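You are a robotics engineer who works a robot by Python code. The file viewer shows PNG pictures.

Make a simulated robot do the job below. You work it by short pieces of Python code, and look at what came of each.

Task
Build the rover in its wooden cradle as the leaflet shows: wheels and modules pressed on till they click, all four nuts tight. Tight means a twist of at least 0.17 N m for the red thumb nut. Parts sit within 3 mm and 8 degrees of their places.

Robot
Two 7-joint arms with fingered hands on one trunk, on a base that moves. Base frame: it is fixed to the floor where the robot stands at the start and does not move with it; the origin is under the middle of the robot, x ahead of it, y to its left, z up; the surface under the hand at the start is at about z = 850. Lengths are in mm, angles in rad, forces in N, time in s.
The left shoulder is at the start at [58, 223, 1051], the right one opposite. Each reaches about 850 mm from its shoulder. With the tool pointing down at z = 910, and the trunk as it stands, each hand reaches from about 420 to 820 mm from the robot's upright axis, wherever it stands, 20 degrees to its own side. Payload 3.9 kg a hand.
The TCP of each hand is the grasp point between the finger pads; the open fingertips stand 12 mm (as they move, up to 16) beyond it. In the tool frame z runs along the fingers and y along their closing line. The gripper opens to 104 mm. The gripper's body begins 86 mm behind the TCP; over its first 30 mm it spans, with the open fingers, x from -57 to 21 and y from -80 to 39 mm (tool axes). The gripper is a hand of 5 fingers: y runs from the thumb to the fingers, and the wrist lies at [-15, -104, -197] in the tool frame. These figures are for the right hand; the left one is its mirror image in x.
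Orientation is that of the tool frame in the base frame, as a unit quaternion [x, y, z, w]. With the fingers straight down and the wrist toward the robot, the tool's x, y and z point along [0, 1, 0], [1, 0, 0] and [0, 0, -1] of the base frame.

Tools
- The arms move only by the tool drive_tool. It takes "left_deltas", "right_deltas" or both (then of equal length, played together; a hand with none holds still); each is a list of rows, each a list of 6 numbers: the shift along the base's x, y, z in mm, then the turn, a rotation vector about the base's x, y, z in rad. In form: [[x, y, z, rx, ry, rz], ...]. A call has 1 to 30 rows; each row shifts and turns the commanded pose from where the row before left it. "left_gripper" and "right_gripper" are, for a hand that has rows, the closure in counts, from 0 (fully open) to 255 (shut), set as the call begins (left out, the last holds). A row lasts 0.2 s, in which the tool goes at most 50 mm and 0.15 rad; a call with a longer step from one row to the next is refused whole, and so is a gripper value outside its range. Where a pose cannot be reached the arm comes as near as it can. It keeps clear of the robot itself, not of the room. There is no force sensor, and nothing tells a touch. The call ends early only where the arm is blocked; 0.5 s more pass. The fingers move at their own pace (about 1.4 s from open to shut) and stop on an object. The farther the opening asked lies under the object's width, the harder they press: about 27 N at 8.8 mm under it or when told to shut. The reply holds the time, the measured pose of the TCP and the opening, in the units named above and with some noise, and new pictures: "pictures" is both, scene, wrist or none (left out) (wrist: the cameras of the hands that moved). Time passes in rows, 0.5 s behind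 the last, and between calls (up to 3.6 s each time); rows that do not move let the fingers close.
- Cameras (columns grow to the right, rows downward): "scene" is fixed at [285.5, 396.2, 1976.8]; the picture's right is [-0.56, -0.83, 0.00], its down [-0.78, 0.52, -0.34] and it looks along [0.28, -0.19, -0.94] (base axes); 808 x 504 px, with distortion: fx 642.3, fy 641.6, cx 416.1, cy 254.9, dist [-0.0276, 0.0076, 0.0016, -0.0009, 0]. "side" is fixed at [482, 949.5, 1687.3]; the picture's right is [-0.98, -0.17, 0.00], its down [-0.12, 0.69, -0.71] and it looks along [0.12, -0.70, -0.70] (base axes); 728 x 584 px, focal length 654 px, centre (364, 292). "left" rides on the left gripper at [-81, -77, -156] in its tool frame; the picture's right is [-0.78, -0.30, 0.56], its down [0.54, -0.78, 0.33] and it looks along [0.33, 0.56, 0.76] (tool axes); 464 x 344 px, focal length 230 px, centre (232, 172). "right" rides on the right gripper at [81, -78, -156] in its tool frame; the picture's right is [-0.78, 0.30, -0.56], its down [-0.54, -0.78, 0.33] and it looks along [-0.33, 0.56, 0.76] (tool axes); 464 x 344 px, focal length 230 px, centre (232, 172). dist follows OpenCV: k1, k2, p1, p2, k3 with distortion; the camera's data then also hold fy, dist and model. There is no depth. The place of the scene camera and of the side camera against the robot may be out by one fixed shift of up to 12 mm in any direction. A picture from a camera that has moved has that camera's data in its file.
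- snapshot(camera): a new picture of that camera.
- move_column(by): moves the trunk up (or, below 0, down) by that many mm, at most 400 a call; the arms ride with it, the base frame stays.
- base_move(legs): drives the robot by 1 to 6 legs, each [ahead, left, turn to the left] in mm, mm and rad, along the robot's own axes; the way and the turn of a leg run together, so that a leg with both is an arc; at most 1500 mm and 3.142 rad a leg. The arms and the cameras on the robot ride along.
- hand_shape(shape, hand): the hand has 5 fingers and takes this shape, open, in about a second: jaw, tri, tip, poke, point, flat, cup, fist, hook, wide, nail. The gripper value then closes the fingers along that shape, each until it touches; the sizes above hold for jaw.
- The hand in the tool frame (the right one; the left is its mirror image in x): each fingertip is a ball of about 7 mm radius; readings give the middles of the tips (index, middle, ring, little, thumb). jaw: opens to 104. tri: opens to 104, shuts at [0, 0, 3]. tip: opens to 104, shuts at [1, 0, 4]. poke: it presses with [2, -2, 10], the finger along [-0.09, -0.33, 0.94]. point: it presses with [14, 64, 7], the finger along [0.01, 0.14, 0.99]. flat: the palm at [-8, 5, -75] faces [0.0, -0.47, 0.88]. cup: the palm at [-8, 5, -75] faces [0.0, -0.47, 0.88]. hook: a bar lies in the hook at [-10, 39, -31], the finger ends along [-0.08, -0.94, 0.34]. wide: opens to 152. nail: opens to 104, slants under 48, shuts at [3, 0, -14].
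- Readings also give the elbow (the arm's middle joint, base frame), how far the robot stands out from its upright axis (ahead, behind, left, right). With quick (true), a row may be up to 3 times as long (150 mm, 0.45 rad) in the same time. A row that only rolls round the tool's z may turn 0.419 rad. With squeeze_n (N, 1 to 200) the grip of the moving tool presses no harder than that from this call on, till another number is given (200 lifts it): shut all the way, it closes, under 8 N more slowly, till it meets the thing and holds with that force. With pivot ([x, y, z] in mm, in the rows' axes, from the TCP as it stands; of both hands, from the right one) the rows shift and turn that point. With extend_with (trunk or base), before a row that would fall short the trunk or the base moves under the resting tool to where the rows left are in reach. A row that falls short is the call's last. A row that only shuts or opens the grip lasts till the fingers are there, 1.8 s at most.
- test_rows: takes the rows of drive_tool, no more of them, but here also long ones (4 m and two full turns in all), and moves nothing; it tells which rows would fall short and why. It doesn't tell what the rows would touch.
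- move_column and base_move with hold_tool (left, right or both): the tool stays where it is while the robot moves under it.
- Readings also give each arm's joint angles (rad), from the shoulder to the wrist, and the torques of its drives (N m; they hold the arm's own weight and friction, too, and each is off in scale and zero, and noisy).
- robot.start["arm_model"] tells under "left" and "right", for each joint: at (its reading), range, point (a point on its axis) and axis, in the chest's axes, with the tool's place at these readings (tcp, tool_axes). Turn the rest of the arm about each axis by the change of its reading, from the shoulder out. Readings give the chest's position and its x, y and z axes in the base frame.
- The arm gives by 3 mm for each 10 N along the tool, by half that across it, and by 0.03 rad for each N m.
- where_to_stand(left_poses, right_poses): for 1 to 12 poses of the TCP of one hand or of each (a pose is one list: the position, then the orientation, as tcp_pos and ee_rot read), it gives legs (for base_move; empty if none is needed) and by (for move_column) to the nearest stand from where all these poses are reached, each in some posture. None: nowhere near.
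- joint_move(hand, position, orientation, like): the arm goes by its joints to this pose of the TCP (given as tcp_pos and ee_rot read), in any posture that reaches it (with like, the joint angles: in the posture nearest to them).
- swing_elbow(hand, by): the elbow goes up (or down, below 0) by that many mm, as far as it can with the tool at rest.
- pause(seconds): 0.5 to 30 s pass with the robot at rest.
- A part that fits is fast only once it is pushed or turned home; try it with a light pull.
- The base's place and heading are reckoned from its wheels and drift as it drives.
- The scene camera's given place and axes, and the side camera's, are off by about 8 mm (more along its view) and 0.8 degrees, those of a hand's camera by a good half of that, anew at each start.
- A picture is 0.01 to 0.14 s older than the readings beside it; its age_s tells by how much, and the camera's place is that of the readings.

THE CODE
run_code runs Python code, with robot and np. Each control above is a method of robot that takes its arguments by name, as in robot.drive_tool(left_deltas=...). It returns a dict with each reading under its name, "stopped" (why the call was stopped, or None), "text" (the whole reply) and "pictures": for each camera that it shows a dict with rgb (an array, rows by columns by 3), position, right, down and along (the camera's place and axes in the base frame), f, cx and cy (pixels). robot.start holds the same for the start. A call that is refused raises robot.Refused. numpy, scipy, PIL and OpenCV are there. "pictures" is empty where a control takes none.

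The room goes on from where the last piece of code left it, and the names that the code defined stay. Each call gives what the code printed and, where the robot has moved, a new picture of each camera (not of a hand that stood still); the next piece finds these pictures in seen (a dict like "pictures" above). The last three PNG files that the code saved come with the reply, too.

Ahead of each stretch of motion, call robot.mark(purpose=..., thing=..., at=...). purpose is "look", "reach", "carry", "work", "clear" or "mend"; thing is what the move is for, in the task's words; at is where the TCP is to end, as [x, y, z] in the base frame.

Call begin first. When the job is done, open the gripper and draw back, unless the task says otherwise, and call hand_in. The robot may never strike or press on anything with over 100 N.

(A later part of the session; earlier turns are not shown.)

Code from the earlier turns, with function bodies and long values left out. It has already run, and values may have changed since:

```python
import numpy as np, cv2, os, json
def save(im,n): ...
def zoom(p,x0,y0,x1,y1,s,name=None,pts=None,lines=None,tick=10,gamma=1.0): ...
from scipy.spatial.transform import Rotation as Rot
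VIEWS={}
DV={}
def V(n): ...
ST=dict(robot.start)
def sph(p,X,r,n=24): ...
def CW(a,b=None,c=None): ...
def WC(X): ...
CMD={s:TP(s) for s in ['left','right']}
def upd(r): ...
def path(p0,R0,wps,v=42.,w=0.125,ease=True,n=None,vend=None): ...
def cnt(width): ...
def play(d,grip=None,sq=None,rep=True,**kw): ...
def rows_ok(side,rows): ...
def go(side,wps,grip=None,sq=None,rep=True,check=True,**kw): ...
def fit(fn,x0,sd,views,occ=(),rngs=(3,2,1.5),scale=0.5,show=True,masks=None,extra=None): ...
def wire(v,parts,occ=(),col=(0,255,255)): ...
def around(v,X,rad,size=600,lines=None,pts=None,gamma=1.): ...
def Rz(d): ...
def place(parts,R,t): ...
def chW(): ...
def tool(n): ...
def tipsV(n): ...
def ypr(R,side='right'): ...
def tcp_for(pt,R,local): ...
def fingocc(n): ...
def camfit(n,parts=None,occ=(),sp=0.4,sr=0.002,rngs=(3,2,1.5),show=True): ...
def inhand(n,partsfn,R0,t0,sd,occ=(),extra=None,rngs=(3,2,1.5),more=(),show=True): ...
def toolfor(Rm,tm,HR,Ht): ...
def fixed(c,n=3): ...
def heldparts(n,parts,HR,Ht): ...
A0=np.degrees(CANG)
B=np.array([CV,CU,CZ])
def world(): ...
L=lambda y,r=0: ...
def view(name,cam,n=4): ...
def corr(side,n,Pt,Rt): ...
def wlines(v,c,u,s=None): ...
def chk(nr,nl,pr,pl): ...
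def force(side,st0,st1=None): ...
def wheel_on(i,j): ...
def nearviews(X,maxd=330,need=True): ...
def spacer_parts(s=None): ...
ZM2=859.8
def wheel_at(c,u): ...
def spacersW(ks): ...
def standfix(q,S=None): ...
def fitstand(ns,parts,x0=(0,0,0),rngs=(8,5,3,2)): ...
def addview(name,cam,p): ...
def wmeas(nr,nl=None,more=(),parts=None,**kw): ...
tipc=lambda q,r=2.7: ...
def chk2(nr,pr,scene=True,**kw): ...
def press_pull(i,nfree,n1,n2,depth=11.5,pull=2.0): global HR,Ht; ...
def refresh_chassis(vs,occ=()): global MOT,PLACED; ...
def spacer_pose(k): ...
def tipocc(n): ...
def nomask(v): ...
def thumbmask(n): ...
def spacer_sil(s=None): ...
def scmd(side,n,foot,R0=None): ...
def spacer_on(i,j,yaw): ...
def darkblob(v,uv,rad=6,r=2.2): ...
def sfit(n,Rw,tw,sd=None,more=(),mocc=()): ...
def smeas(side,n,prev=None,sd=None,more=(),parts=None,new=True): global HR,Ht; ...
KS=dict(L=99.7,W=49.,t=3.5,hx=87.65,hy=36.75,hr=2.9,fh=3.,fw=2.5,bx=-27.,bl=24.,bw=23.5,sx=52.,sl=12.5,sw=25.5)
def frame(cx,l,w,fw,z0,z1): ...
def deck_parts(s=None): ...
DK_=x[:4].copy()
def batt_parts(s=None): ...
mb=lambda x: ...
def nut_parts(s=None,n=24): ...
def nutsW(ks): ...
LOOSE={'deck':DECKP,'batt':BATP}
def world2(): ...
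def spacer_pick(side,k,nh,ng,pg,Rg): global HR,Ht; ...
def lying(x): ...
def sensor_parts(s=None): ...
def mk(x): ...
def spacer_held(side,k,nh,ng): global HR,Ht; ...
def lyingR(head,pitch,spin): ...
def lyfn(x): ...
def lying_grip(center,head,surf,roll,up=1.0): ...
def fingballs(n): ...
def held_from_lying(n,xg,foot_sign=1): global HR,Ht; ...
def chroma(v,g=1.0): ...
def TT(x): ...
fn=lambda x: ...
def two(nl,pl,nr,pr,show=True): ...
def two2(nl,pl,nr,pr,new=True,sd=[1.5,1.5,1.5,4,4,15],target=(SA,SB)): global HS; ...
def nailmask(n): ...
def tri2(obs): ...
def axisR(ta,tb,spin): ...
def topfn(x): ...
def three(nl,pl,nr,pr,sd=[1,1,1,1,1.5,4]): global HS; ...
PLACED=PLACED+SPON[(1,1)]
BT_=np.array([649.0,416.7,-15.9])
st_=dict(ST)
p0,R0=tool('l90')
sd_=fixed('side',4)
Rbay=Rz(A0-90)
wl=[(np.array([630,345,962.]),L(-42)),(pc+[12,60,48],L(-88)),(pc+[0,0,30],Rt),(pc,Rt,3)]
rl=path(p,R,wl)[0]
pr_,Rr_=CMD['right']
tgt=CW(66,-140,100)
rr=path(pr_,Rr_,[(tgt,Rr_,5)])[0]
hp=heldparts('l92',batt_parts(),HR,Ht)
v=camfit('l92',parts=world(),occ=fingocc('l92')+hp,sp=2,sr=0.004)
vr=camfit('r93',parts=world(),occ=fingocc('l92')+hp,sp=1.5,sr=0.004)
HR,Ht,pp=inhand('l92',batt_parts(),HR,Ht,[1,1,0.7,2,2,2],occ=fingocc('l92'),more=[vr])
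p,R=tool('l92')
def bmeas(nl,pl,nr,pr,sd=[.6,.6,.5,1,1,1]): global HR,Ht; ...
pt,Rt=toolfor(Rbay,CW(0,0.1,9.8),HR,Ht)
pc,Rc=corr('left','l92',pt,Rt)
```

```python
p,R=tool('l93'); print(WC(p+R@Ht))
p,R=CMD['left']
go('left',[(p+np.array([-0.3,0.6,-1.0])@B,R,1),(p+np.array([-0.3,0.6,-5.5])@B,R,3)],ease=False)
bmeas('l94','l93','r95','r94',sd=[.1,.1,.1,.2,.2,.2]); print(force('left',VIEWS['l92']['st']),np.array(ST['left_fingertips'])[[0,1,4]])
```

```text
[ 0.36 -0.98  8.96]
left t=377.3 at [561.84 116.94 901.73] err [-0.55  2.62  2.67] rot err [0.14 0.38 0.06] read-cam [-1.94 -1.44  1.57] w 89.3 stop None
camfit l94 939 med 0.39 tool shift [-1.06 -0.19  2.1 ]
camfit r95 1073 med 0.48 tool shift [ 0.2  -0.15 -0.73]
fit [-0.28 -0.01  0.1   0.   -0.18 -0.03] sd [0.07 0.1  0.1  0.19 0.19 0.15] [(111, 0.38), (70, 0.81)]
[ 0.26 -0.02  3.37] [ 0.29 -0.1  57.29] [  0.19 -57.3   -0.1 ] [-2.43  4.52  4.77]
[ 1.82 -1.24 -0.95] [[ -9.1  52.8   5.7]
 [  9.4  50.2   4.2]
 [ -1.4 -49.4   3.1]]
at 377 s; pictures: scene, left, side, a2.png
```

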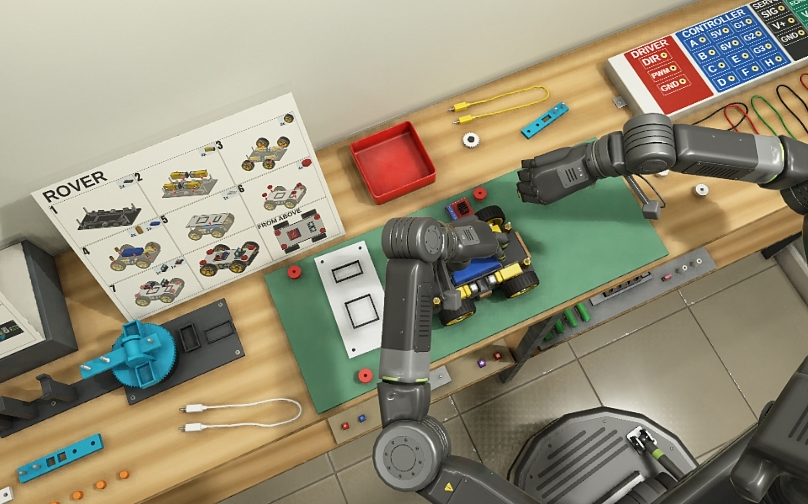

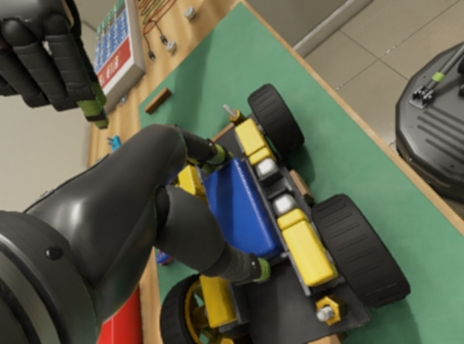

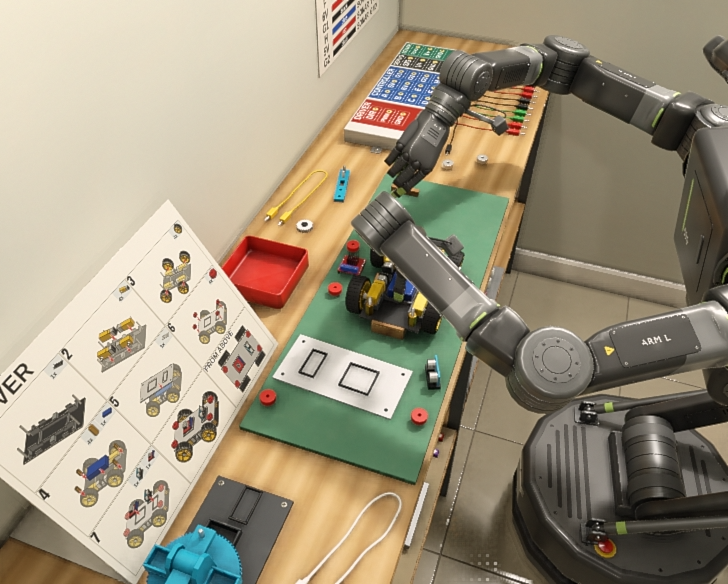

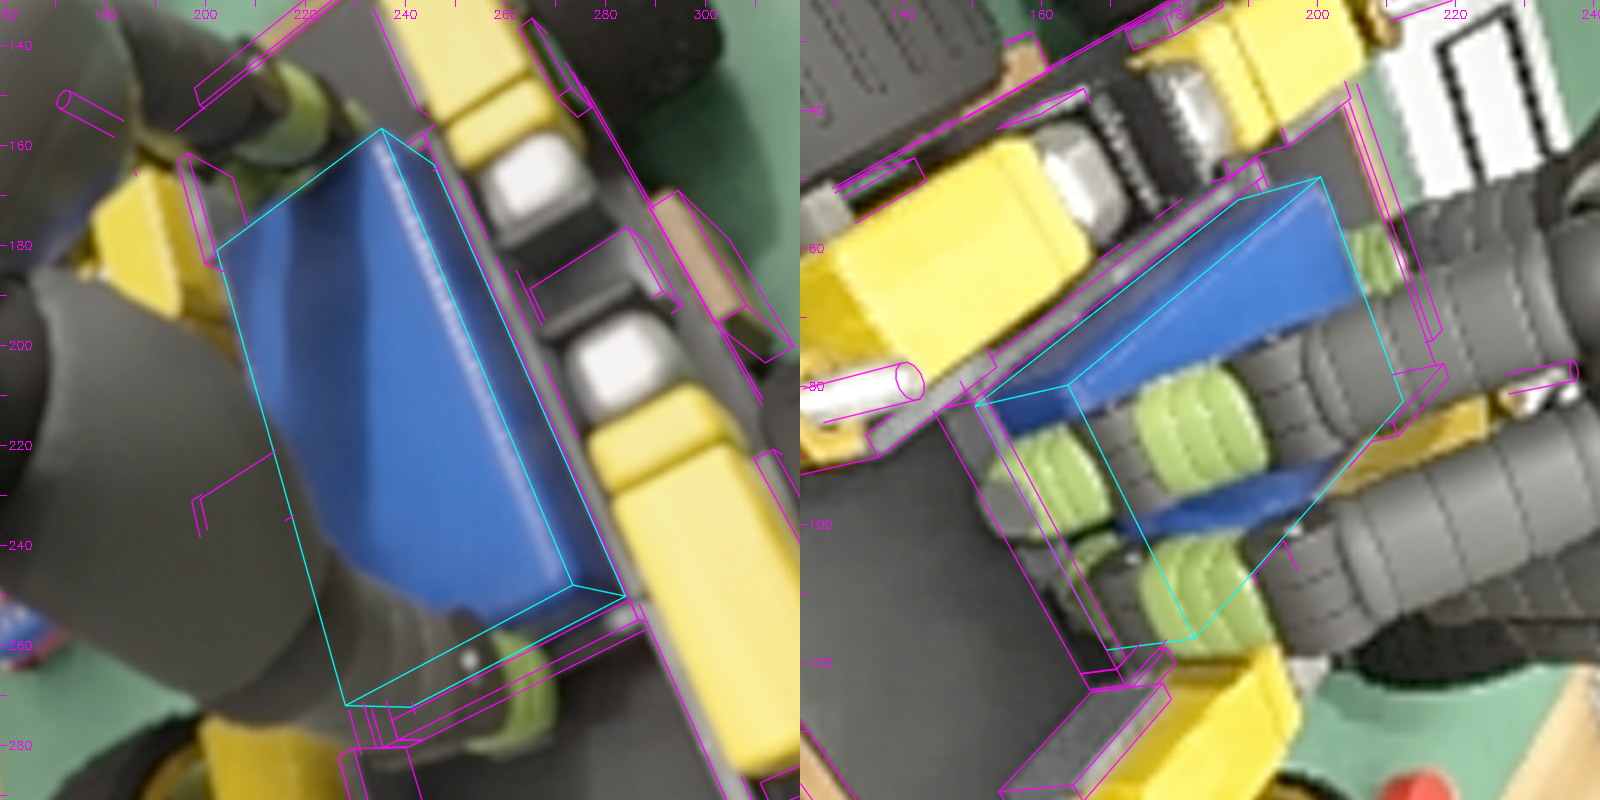

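```python
robot.mark(purpose='clear',thing='blue battery',at=(CMD['left'][0]+[0,0,50]).tolist())
play({'left':np.zeros((2,6))},{'left':0})
PLACED=PLACED+place(batt_parts(),Rbay,CW(0,0,0))
Rd=L(DK_[3]); FC=np.array(DK_[:3])+Rz(DK_[3])@[KS['bx'],0,0]; print(FC)
p,R=CMD['left']; hov=FC+[3,-2.5,33]
robot.mark(purpose='reach',thing='white deck, by its square frame',at=(FC+[0,0,-5]).tolist())
go('left',[(p+[0,0,30],R,2),(p+[8,50,62],L(-85)),(hov+[-3,-30,45],L(-25)),(hov,Rd,2)])
upd(robot.hand_shape(shape='nail',hand='left'))
go('left',[(hov+[0,0,-18],Rd,5)],grip=cnt(58),sq=12,ease=False); print(np.array(ST['left_fingertips'])[[0,4]])
view('l95','left',n=4); DV['l95']=DV['l91'].copy(); view('r96','right',n=4); DV['r96']=DV['r95'].copy()
v=camfit('l95',parts=world2(),occ=tipocc('l95'),sp=2,sr=0.004); vr=V('r96'); sd_=fixed('side',4); T=tipsV('l95'); print(T[[0,4]],tool('l95')[0]-CMD['left'][0])
save(np.hstack([around(v,FC,70,600,lines=wire(v,LOOSE['deck'])+[sph(v,T[0],6.5),sph(v,T[4],8.3)]),around(sd_,FC+[0,0,20],80,600,lines=[sph(sd_,T[0],6.5),sph(sd_,T[4],8.3)],gamma=.7),around(vr,CW(0,0,10),80,600,lines=wire(vr,PLACED[-1:],chW()+PLACED[:-1]))]),'a2.png')
```

```text
left t=379.3 at [562.08 116.26 902.25] err [-0.31  1.94  3.19] rot err [0.09 0.34 0.01] read-cam [-0.58 -0.66 -0.35] w 97.8 stop None
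[606.37 323.56 864.05]
left t=384.9 at [607.51 320.83 899.79] err [-1.86 -0.24  2.73] rot err [-0.03  0.05 -0.26] read-cam [-0.71  0.97  0.21] w 97.8 stop None
left t=388.7 at [607.69 323.29 880.9 ] err [-1.68  2.22  1.85] rot err [-0.1   0.06 -0.35] read-cam [-0.99 -0.39  0.1 ] w 57.5 stop None
[[  0.5  35.7  -7.2]
 [ -0.4 -35.8  -8.3]]
camfit l95 1867 med 0.24 tool shift [-1.44 -1.21  2.88]
[[640.62 317.2  890.83]
 [570.71 332.2  892.24]] [-3.7   3.56  4.73]
at 389 s; pictures: scene, left, side, a2.png
```

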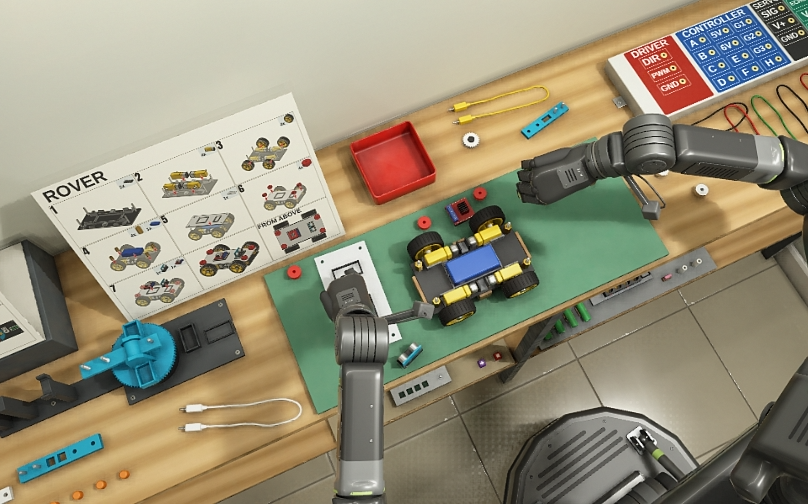

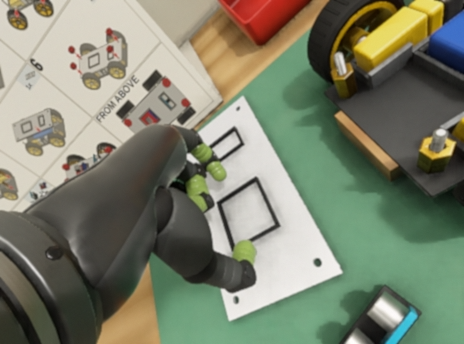

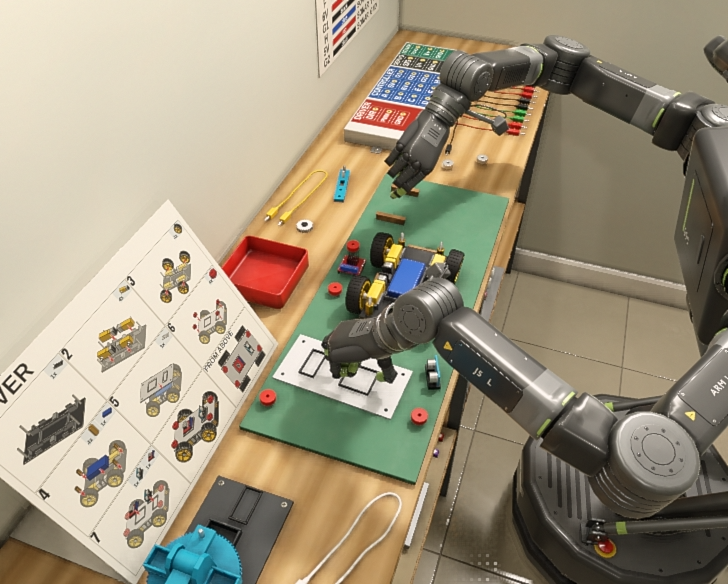

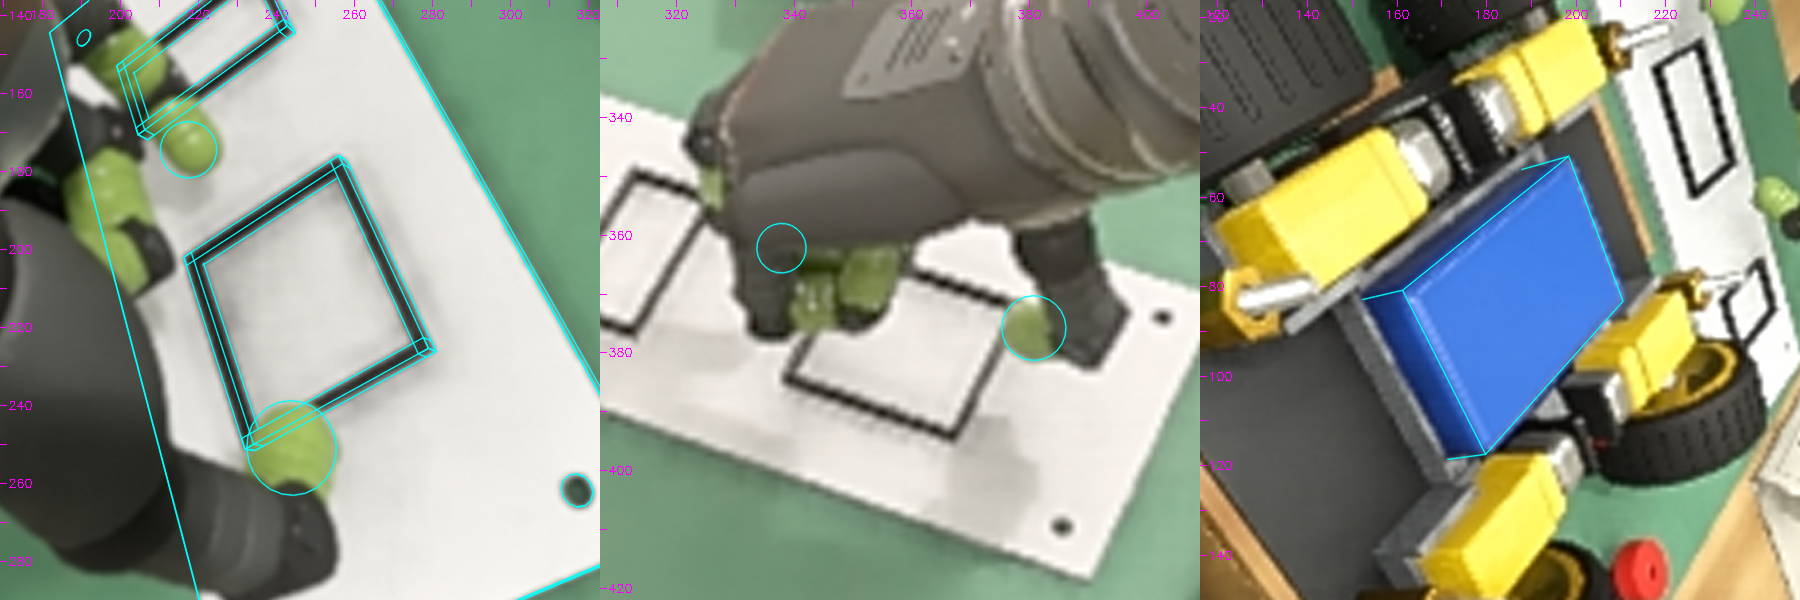

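```python
pg=tcp_for(FC+[0,0,7.2],Rd,[-0.3,2.0,-8.8]); pc,Rc=corr('left','l95',pg,Rd)
go('left',[(pc+[0,0,6],Rc,2),(pc,Rc,3)],grip=cnt(54),ease=False); print(np.array(ST['left_fingertips'])[[0,4]],force('left',VIEWS['l95']['st']))
view('l96','left',n=4); DV['l96']=DV['l95'].copy()
v=camfit('l96',parts=world2(),occ=tipocc('l96'),sp=2,sr=0.004); sd_=fixed('side',4); T=tipsV('l96'); print((T[[0,4]]-FC)@Rz(DK_[3]),tool('l96')[0]-CMD['left'][0])
save(np.hstack([around(v,FC,60,800,lines=wire(v,LOOSE['deck'])+[sph(v,T[0],6.5),sph(v,T[4],8.3)]),around(sd_,FC+[0,0,10],70,800,lines=[sph(sd_,T[0],6.5),sph(sd_,T[4],8.3)],gamma=.7)]),'a2.png')
```

```text
left t=389.8 at [607.31 321.64 860.75] err [-0.87  0.91  3.03] rot err [-0.29  0.28 -0.01] read-cam [-0.91 -0.04  1.25] w 53.6 stop None
[[  0.1  34.  -10.7]
 [  0.  -35.1 -11.3]] [ 0.13  1.65 -1.76]
camfit l96 1784 med 0.25 tool shift [-2.1  -0.92  3.13]
[[ 32.39  -0.38  10.44]
 [-36.71  -0.77  11.23]] [-3.56  2.54  6.16]
at 390 s; pictures: scene, left, side, a2.png
```

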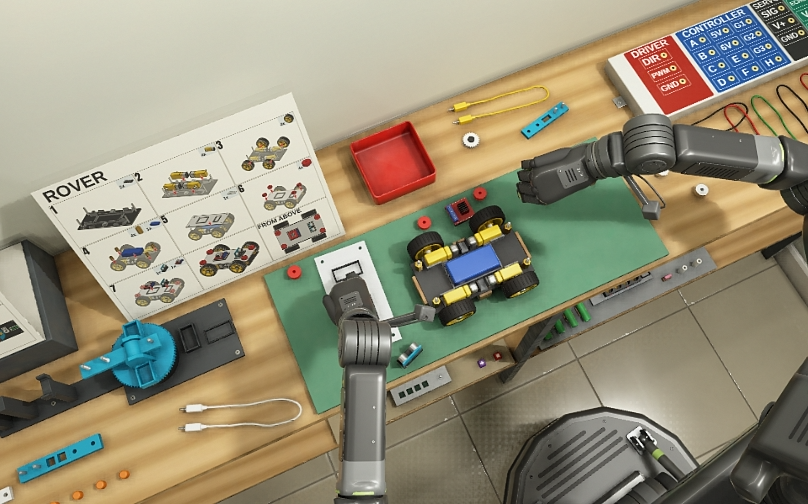

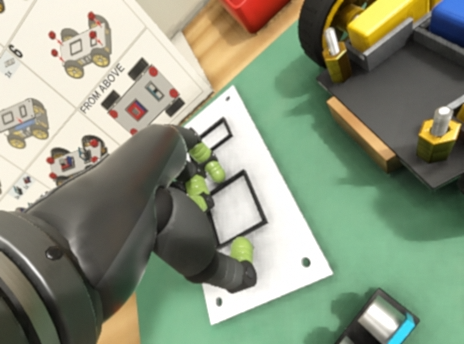

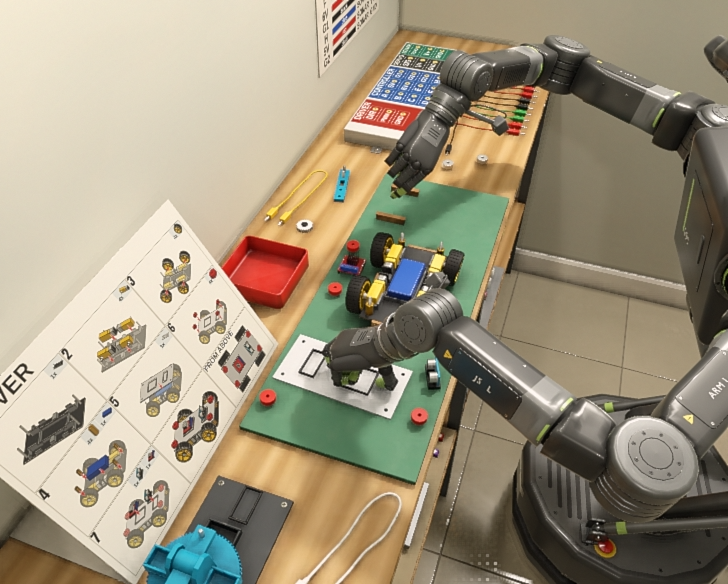

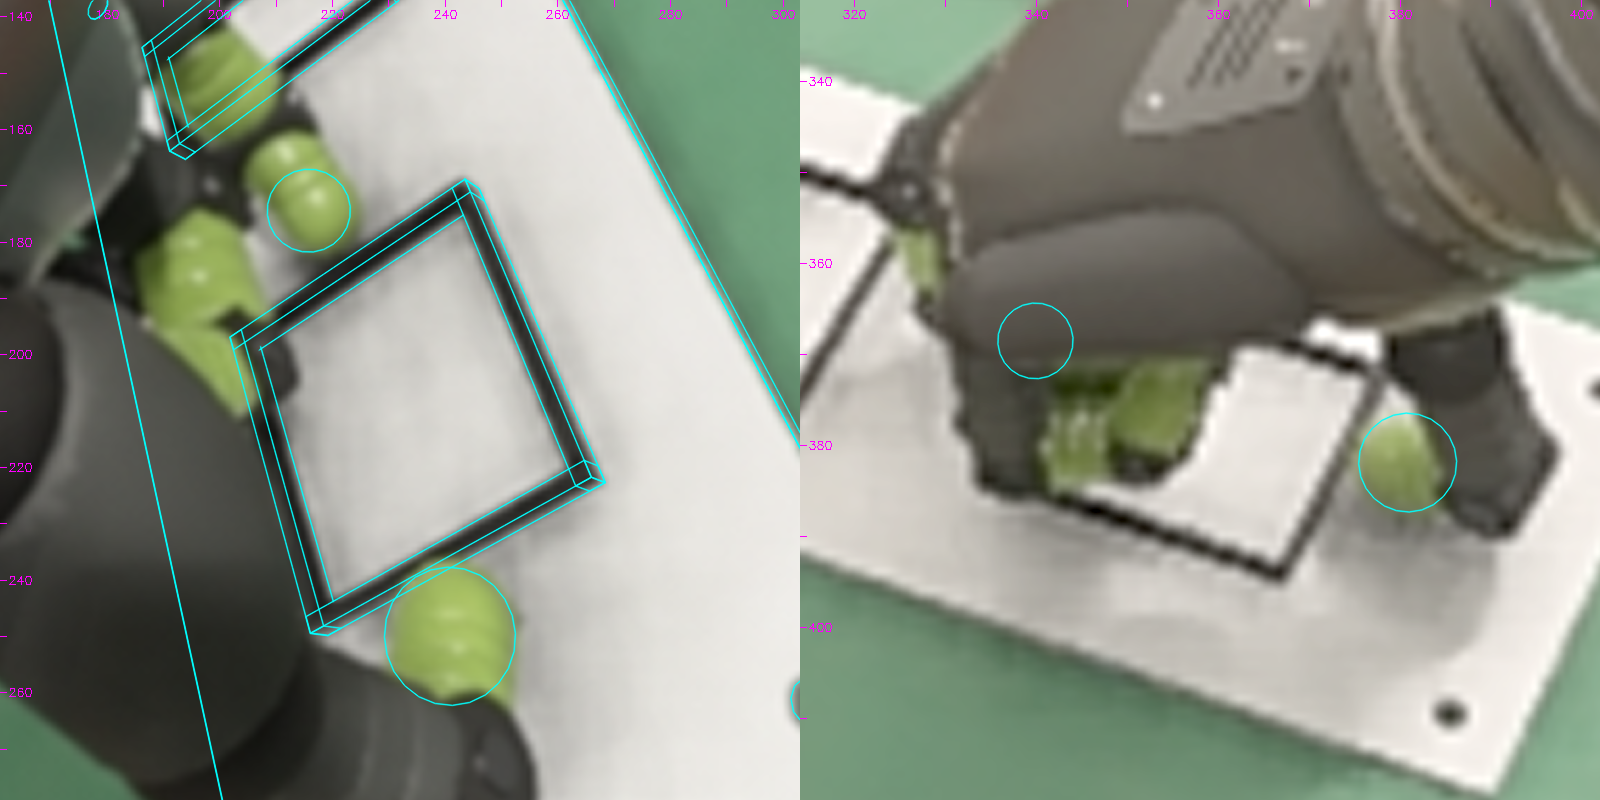

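```python
p,R=CMD['left']
go('left',[(p+[0,0.3,-4.0],R,2)],ease=False); print(np.array(ST['left_fingertips'])[[0,4]],force('left',VIEWS['l95']['st']))
play({'left':np.zeros((5,6))},{'left':255},sq=12); print(np.array(ST['left_fingertips'])[[0,4]],force('left',VIEWS['l95']['st']))
view('l97','left',n=4); DV['l97']=DV['l96'].copy()
v=camfit('l97',parts=world2(),occ=tipocc('l97'),sp=2,sr=0.004); sd_=fixed('side',4); T=tipsV('l97'); print((T[[0,4]]-FC)@Rz(DK_[3]),tool('l97')[0]-CMD['left'][0])
save(np.hstack([around(v,FC,60,800,lines=wire(v,LOOSE['deck'])+[sph(v,T[0],6.5),sph(v,T[4],8.3)]),around(sd_,FC+[0,0,10],70,800,lines=[sph(sd_,T[0],6.5),sph(sd_,T[4],8.3)],gamma=.7)]),'a2.png')
```

```text
left t=390.5 at [608.94 321.88 861.72] err [0.75 0.85 8.  ] rot err [-0.33 -0.03  0.01] read-cam [-2.34 -0.38 -0.22] w 53.5 stop None
[[  0.1  34.  -10.7]
 [  0.  -35.1 -11.3]] [ 0.69  0.76 -8.06]
left t=391.8 at [607.75 322.77 856.97] err [-0.43  1.74  3.25] rot err [-0.26  0.23 -0.1 ] read-cam [-0.35  0.43  0.83] w 44.4 stop None
[[ -1.5  30.7 -13.9]
 [ -1.2 -30.  -15.3]] [-1.08 -0.33 -2.97]
camfit l97 1734 med 0.25 tool shift [-2.15 -0.9   2.37]
[[ 29.22  -0.76   9.15]
 [-31.48  -0.72  10.64]] [-3.17  3.39  5.62]
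at 392 s; pictures: scene, left, side, a2.png
```

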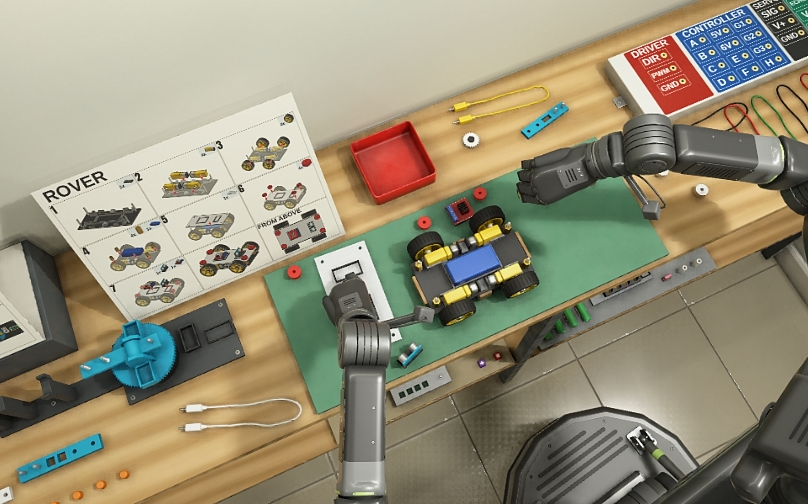

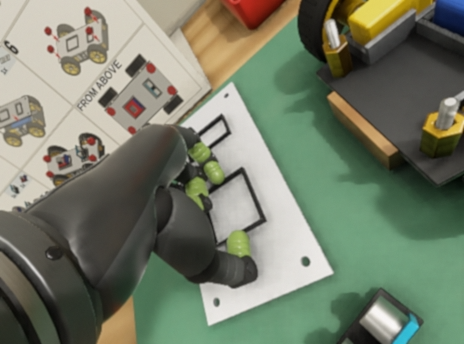

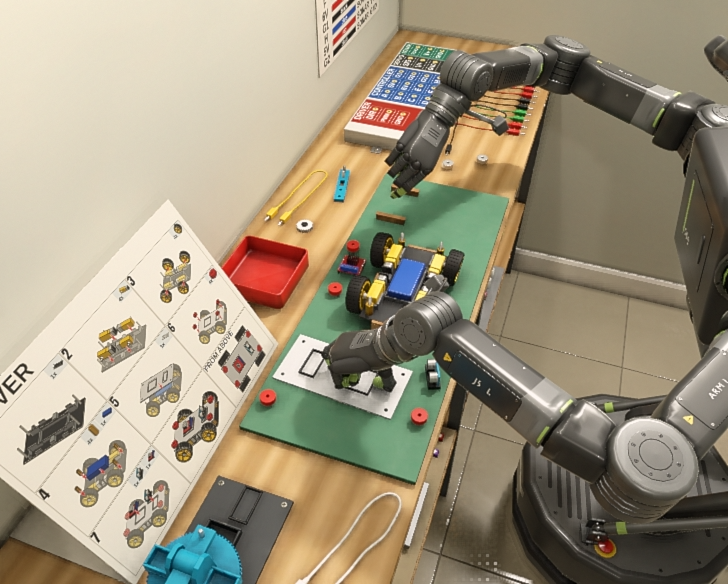

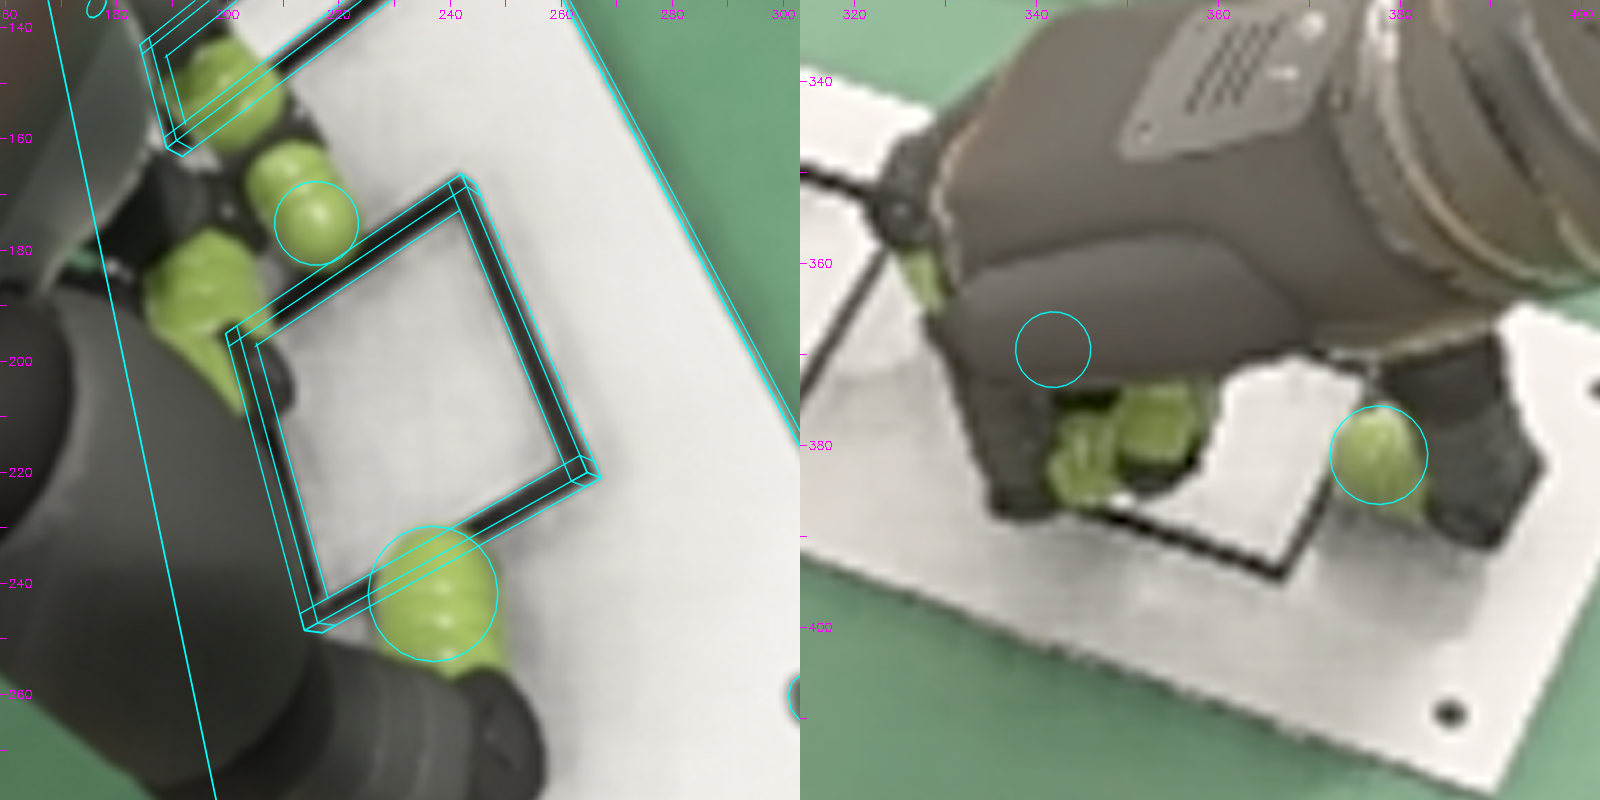

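```python
robot.mark(purpose='carry',thing='white deck onto the studs',at=CW(0,28,22).tolist())
p0,R0=tool('l97'); HR=R0.T@Rz(DK_[3]); Ht=R0.T@(np.array(DK_[:3])-p0); DECK0=LOOSE.pop('deck')
p,R=CMD['left']
go('left',[(p+[0,0,5],R,2),(p+[0,0,17],R,2)],ease=False); print(np.array(ST['left_fingertips'])[[0,4]],force('left',VIEWS['l95']['st']))
view('l98','left',n=4); DV['l98']=DV['l95'].copy()
v=camfit('l98',parts=world2(),occ=tipocc('l98')+heldparts('l98',deck_parts(),HR,Ht),sp=2,sr=0.004); sd_=fixed('side',4)
hp=heldparts('l98',deck_parts(),HR,Ht)
save(np.hstack([zoom(v,100,40,400,344,2.63,lines=wire(v,hp))[:799],around(sd_,np.array(DK_[:3]),120,799,lines=wire(sd_,hp),gamma=.7)]),'a2.png')
```

```text
left t=393.8 at [607.18 323.54 873.2 ] err [-1.01  2.51  2.47] rot err [-0.22  0.37 -0.01] read-cam [-0.58  0.46  0.4 ] w 43.0 stop None
[[ -0.7  30.7 -12.7]
 [ -2.2 -28.7 -13.6]] [-1.61 -0.09  1.34]
camfit l98 832 med 0.39 tool shift [-1.47 -1.31  1.96]
at 394 s; pictures: scene, left, side, a2.png
```

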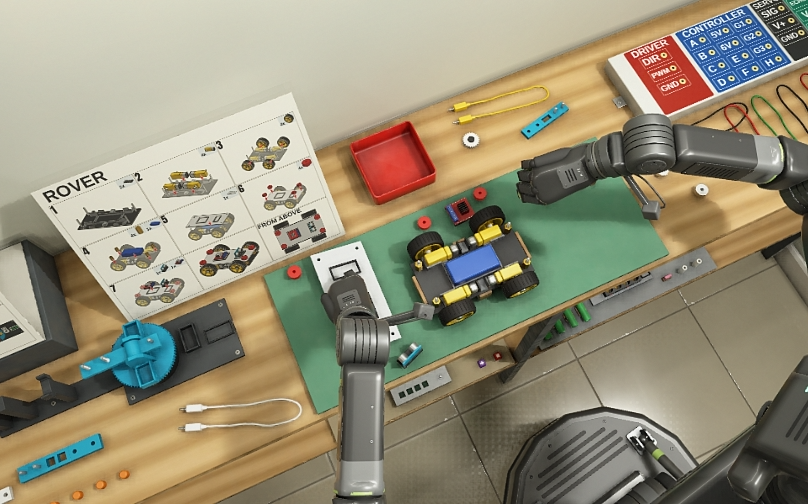

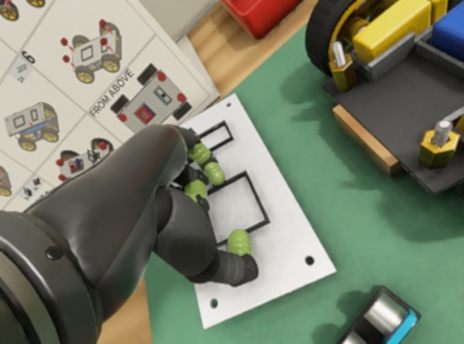

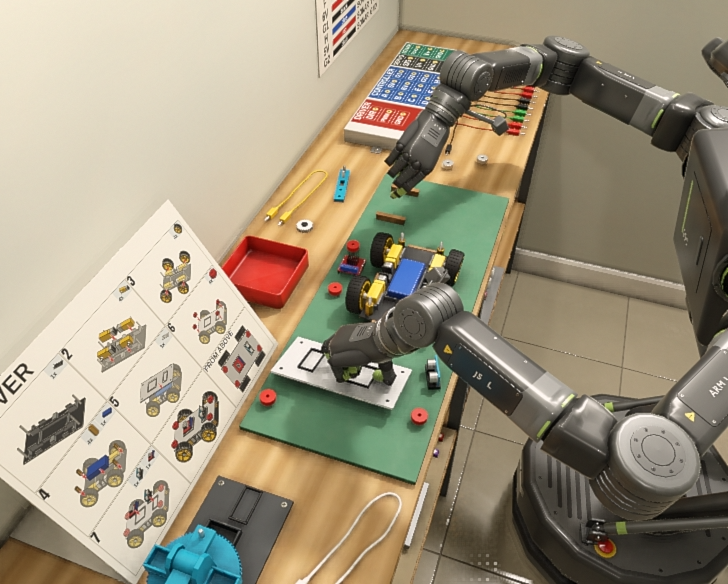

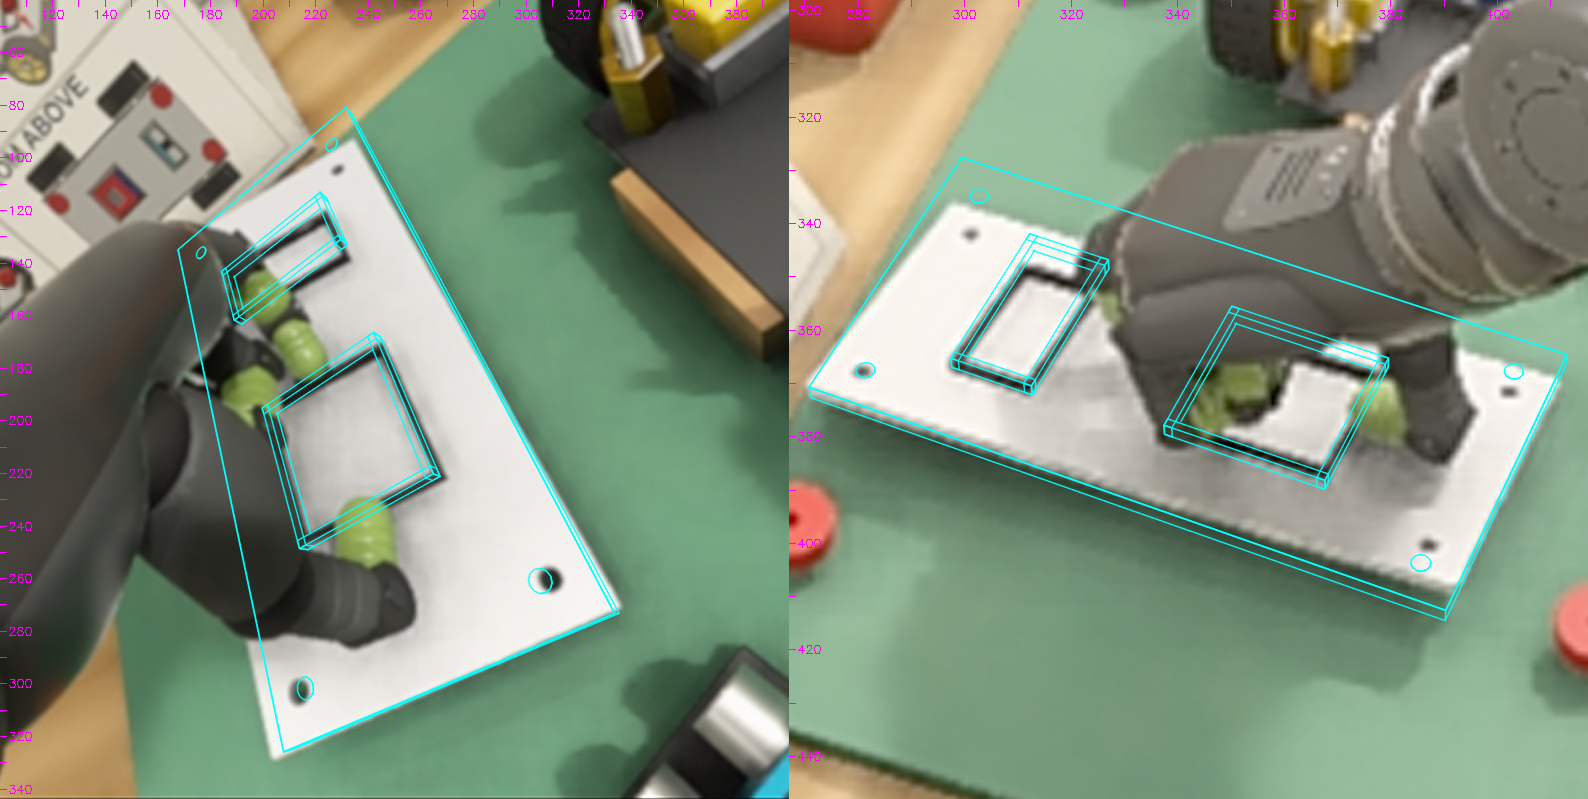

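```python
def dfit(n,R0,t0,more=(),sd=[2,2,2,6,4,2],rngs=(5,3,2,1.5),mm=None,show=True):
    """deck pose in the world; turns about the square frame's middle in the deck's axes"""
    piv=np.array([KS['bx'],0,2.]); 
    def T(x): Rm=R0@Rot.from_rotvec(np.radians(x[3:])).as_matrix(); return Rm,t0+R0@piv+R0@x[:3]-Rm@piv
    fn=lambda x:place(deck_parts(),*T(x))
    x=fit(fn,np.zeros(6),sd,[V(n)]+list(more),occ=tipocc(n),rngs=rngs,masks=[handmaskN(n)]+list(mm or [armmask(v_,n) for v_ in more]),show=show); return (*T(x),fn(x))
def handmaskN(n):
    v=V(n); m=nomask(v)
    cv2.fillPoly(m,[np.array([[0,205],[140,122],[175,120],[205,138],[228,165],[228,186],[212,190],[218,215],[222,245],[228,226],[252,226],[262,270],[256,286],[228,290],[190,282],[160,250],[100,344],[0,344]],np.int32)],1); return m
def armmask(v,n,side='left'):
    p,R=tool(n); m=nomask(v); sg=1 if side=='left' else -1
    def cap(A,Bb,r):
        pts=np.vstack([sph(v,A,r),sph(v,Bb,r)]); cv2.fillConvexPoly(m,cv2.convexHull(pts.round().astype(np.int32)),1)
    W=lambda *q:p+R@np.array([sg*q[0],q[1],q[2]])
    cap(W(17,20,-70),W(17,-60,-130),48); cap(W(17,-60,-130),W(15,-104,-197),45); cap(W(0,-30,-15),W(0,-55,-15),13); cap(W(0,-55,-15),W(0,-45,-80),17); cap(W(0,30,-13),W(0,62,-35),12); cap(W(0,62,-35),W(0,40,-80),14); cap(W(10,30,-32),W(45,30,-45),14)
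    cap(W(-81,-77,-156),W(15,-104,-197),25)
    el=np.array(VIEWS[n]['st'][side+'_elbow']); cap(W(15,-104,-197),el,52)
    return m
print([k for k in ST if 'elbow' in k])
v=V('l98'); sd_=fixed('side',6); sc=fixed('scene',6); p,R=tool('l98')
R0=R@HR@Rot.from_rotvec(np.radians([9,2.5,0])).as_matrix(); t0=p+R@Ht+[0,0,-2.5]
Rm,tm,pp=dfit('l98',R0,t0,more=[sd_,sc])
print('centre',tm,'tilt',np.degrees(Rm[2,:2]),'corners',[(Rm@[i*99.75,j*49,-4.6]+tm)[2].round(1) for i in(-1,1) for j in(-1,1)], 'tips in deck',(tipsV('l98')[[0,4]]-tm)@Rm)
save(np.hstack([zoom(v,100,40,400,344,2.3,lines=wire(v,pp))[:699],around(sd_,np.array(DK_[:3]),120,699,lines=wire(sd_,pp),gamma=.7),around(sc,np.array(DK_[:3]),120,699,lines=wire(sc,pp),gamma=.7)]),'a2.png')
```

```text
['left_elbow', 'right_elbow']
fit [-0.07  0.94 -2.27  1.28 -1.3   1.75] sd [0.04 0.04 0.16 0.2  0.09 0.04] [(771, 0.13), (438, 0.37), (230, 0.24)]
centre [634.15 319.85 875.94] tilt [-1.12 10.24] corners [np.float64(864.6), np.float64(882.1), np.float64(860.7), np.float64(878.2)] tips in deck [[  1.07   0.08  11.96]
 [-58.36   0.09  12.01]]
at 394 s; pictures: none, as the robot has not moved
```

View /tmp/a2.png

```text
The path /tmp/a2.png does not exist. Please provide a valid path.
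```

```python
import os; print(os.getcwd())
save(np.hstack([zoom(v,100,40,400,344,2.3,lines=wire(v,pp))[:699],around(sd_,np.array(DK_[:3]),120,699,lines=wire(sd_,pp),gamma=.7)]),'b.png')
T=tipsV('l98')
save(np.hstack([around(v,T[0],22,700,lines=wire(v,pp)+[sph(v,T[0],6.5)]),around(v,T[4],22,700,lines=wire(v,pp)+[sph(v,T[4],8.3)]),]),'c.png')
```

```text
/workdir/runs/start0
at 394 s; pictures: b.png, c.png
```

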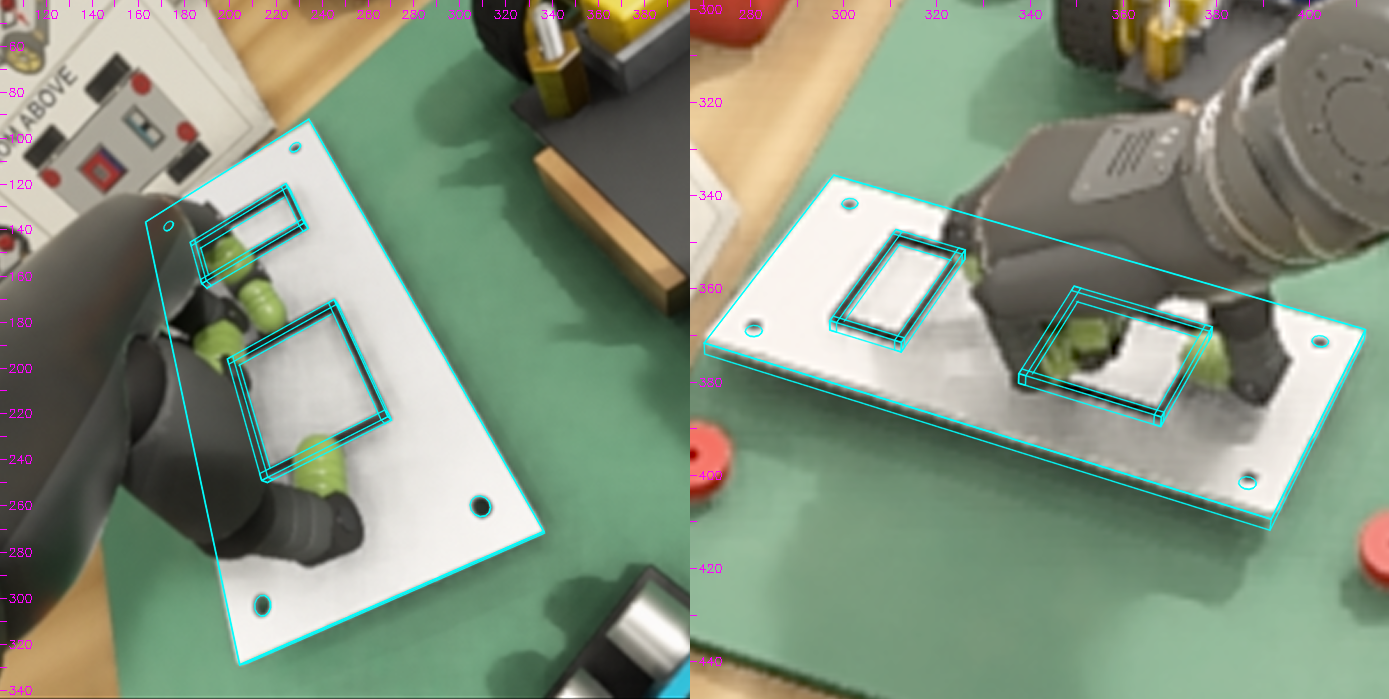

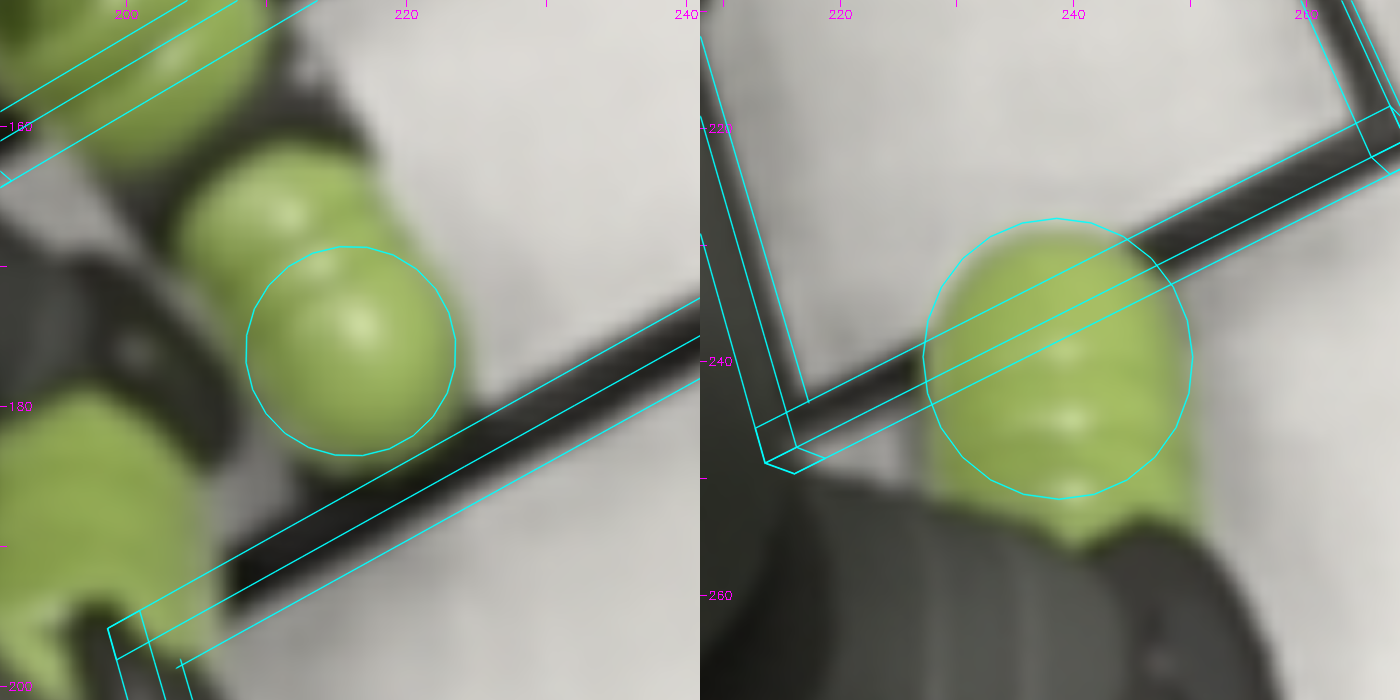

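```python
p,R=tool('l98'); HR=R.T@Rm; Ht=R.T@(tm-p)
p,R=CMD['left']
go('left',[(p+[0,0,8],R,3)],ease=False); print(np.array(ST['left_fingertips'])[[0,4]])
view('l99','left',n=4); DV['l99']=DV['l98'].copy()
v=camfit('l99',parts=world2(),occ=tipocc('l99')+heldparts('l99',deck_parts(),HR,Ht),sp=2,sr=0.004); sd_=fixed('side',4); sc=fixed('scene',4); p,R=tool('l99')
hp=heldparts('l99',deck_parts(),HR,Ht)
Rm,tm,pp=dfit('l99',R@HR,p+R@Ht,more=[sd_,sc],rngs=(7,5,3,2,1.5))
print('centre',tm,'tilt',np.degrees(Rm[2,:2]),'corners',[float((Rm@[i*99.75,j*49,-4.6]+tm)[2].round(1)) for i in(-1,1) for j in(-1,1)], 'tips in deck',(tipsV('l99')[[0,4]]-tm)@Rm)
save(np.hstack([zoom(v,100,40,400,344,2.3,lines=wire(v,pp)+wire(v,hp,col=(255,0,255)))[:699],around(sd_,np.array(DK_[:3]),120,699,lines=wire(sd_,pp),gamma=.7)]),'b.png')
```

```text
left t=394.8 at [608.17 322.23 882.81] err [-0.02  1.2   4.09] rot err [-0.23  0.54 -0.06] read-cam [-1.57  0.97 -0.21] w 43.0 stop None
[[ -0.7  30.7 -12.7]
 [ -2.2 -28.7 -13.6]]
camfit l99 880 med 0.39 tool shift [-2.46 -0.84  0.71]
fit [ 0.1  -0.05 -0.37  0.61 -0.24 -0.01] sd [0.04 0.04 0.16 0.2  0.1  0.04] [(820, 0.25), (442, 0.4), (226, 0.16)]
centre [634.27 319.   884.  ] tilt [-0.98 10.85] corners [871.9, 890.5, 868.5, 887.1] tips in deck [[  1.01   0.25  12.21]
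 [-58.41   0.25  12.51]]
at 395 s; pictures: scene, left, side, b.png
```

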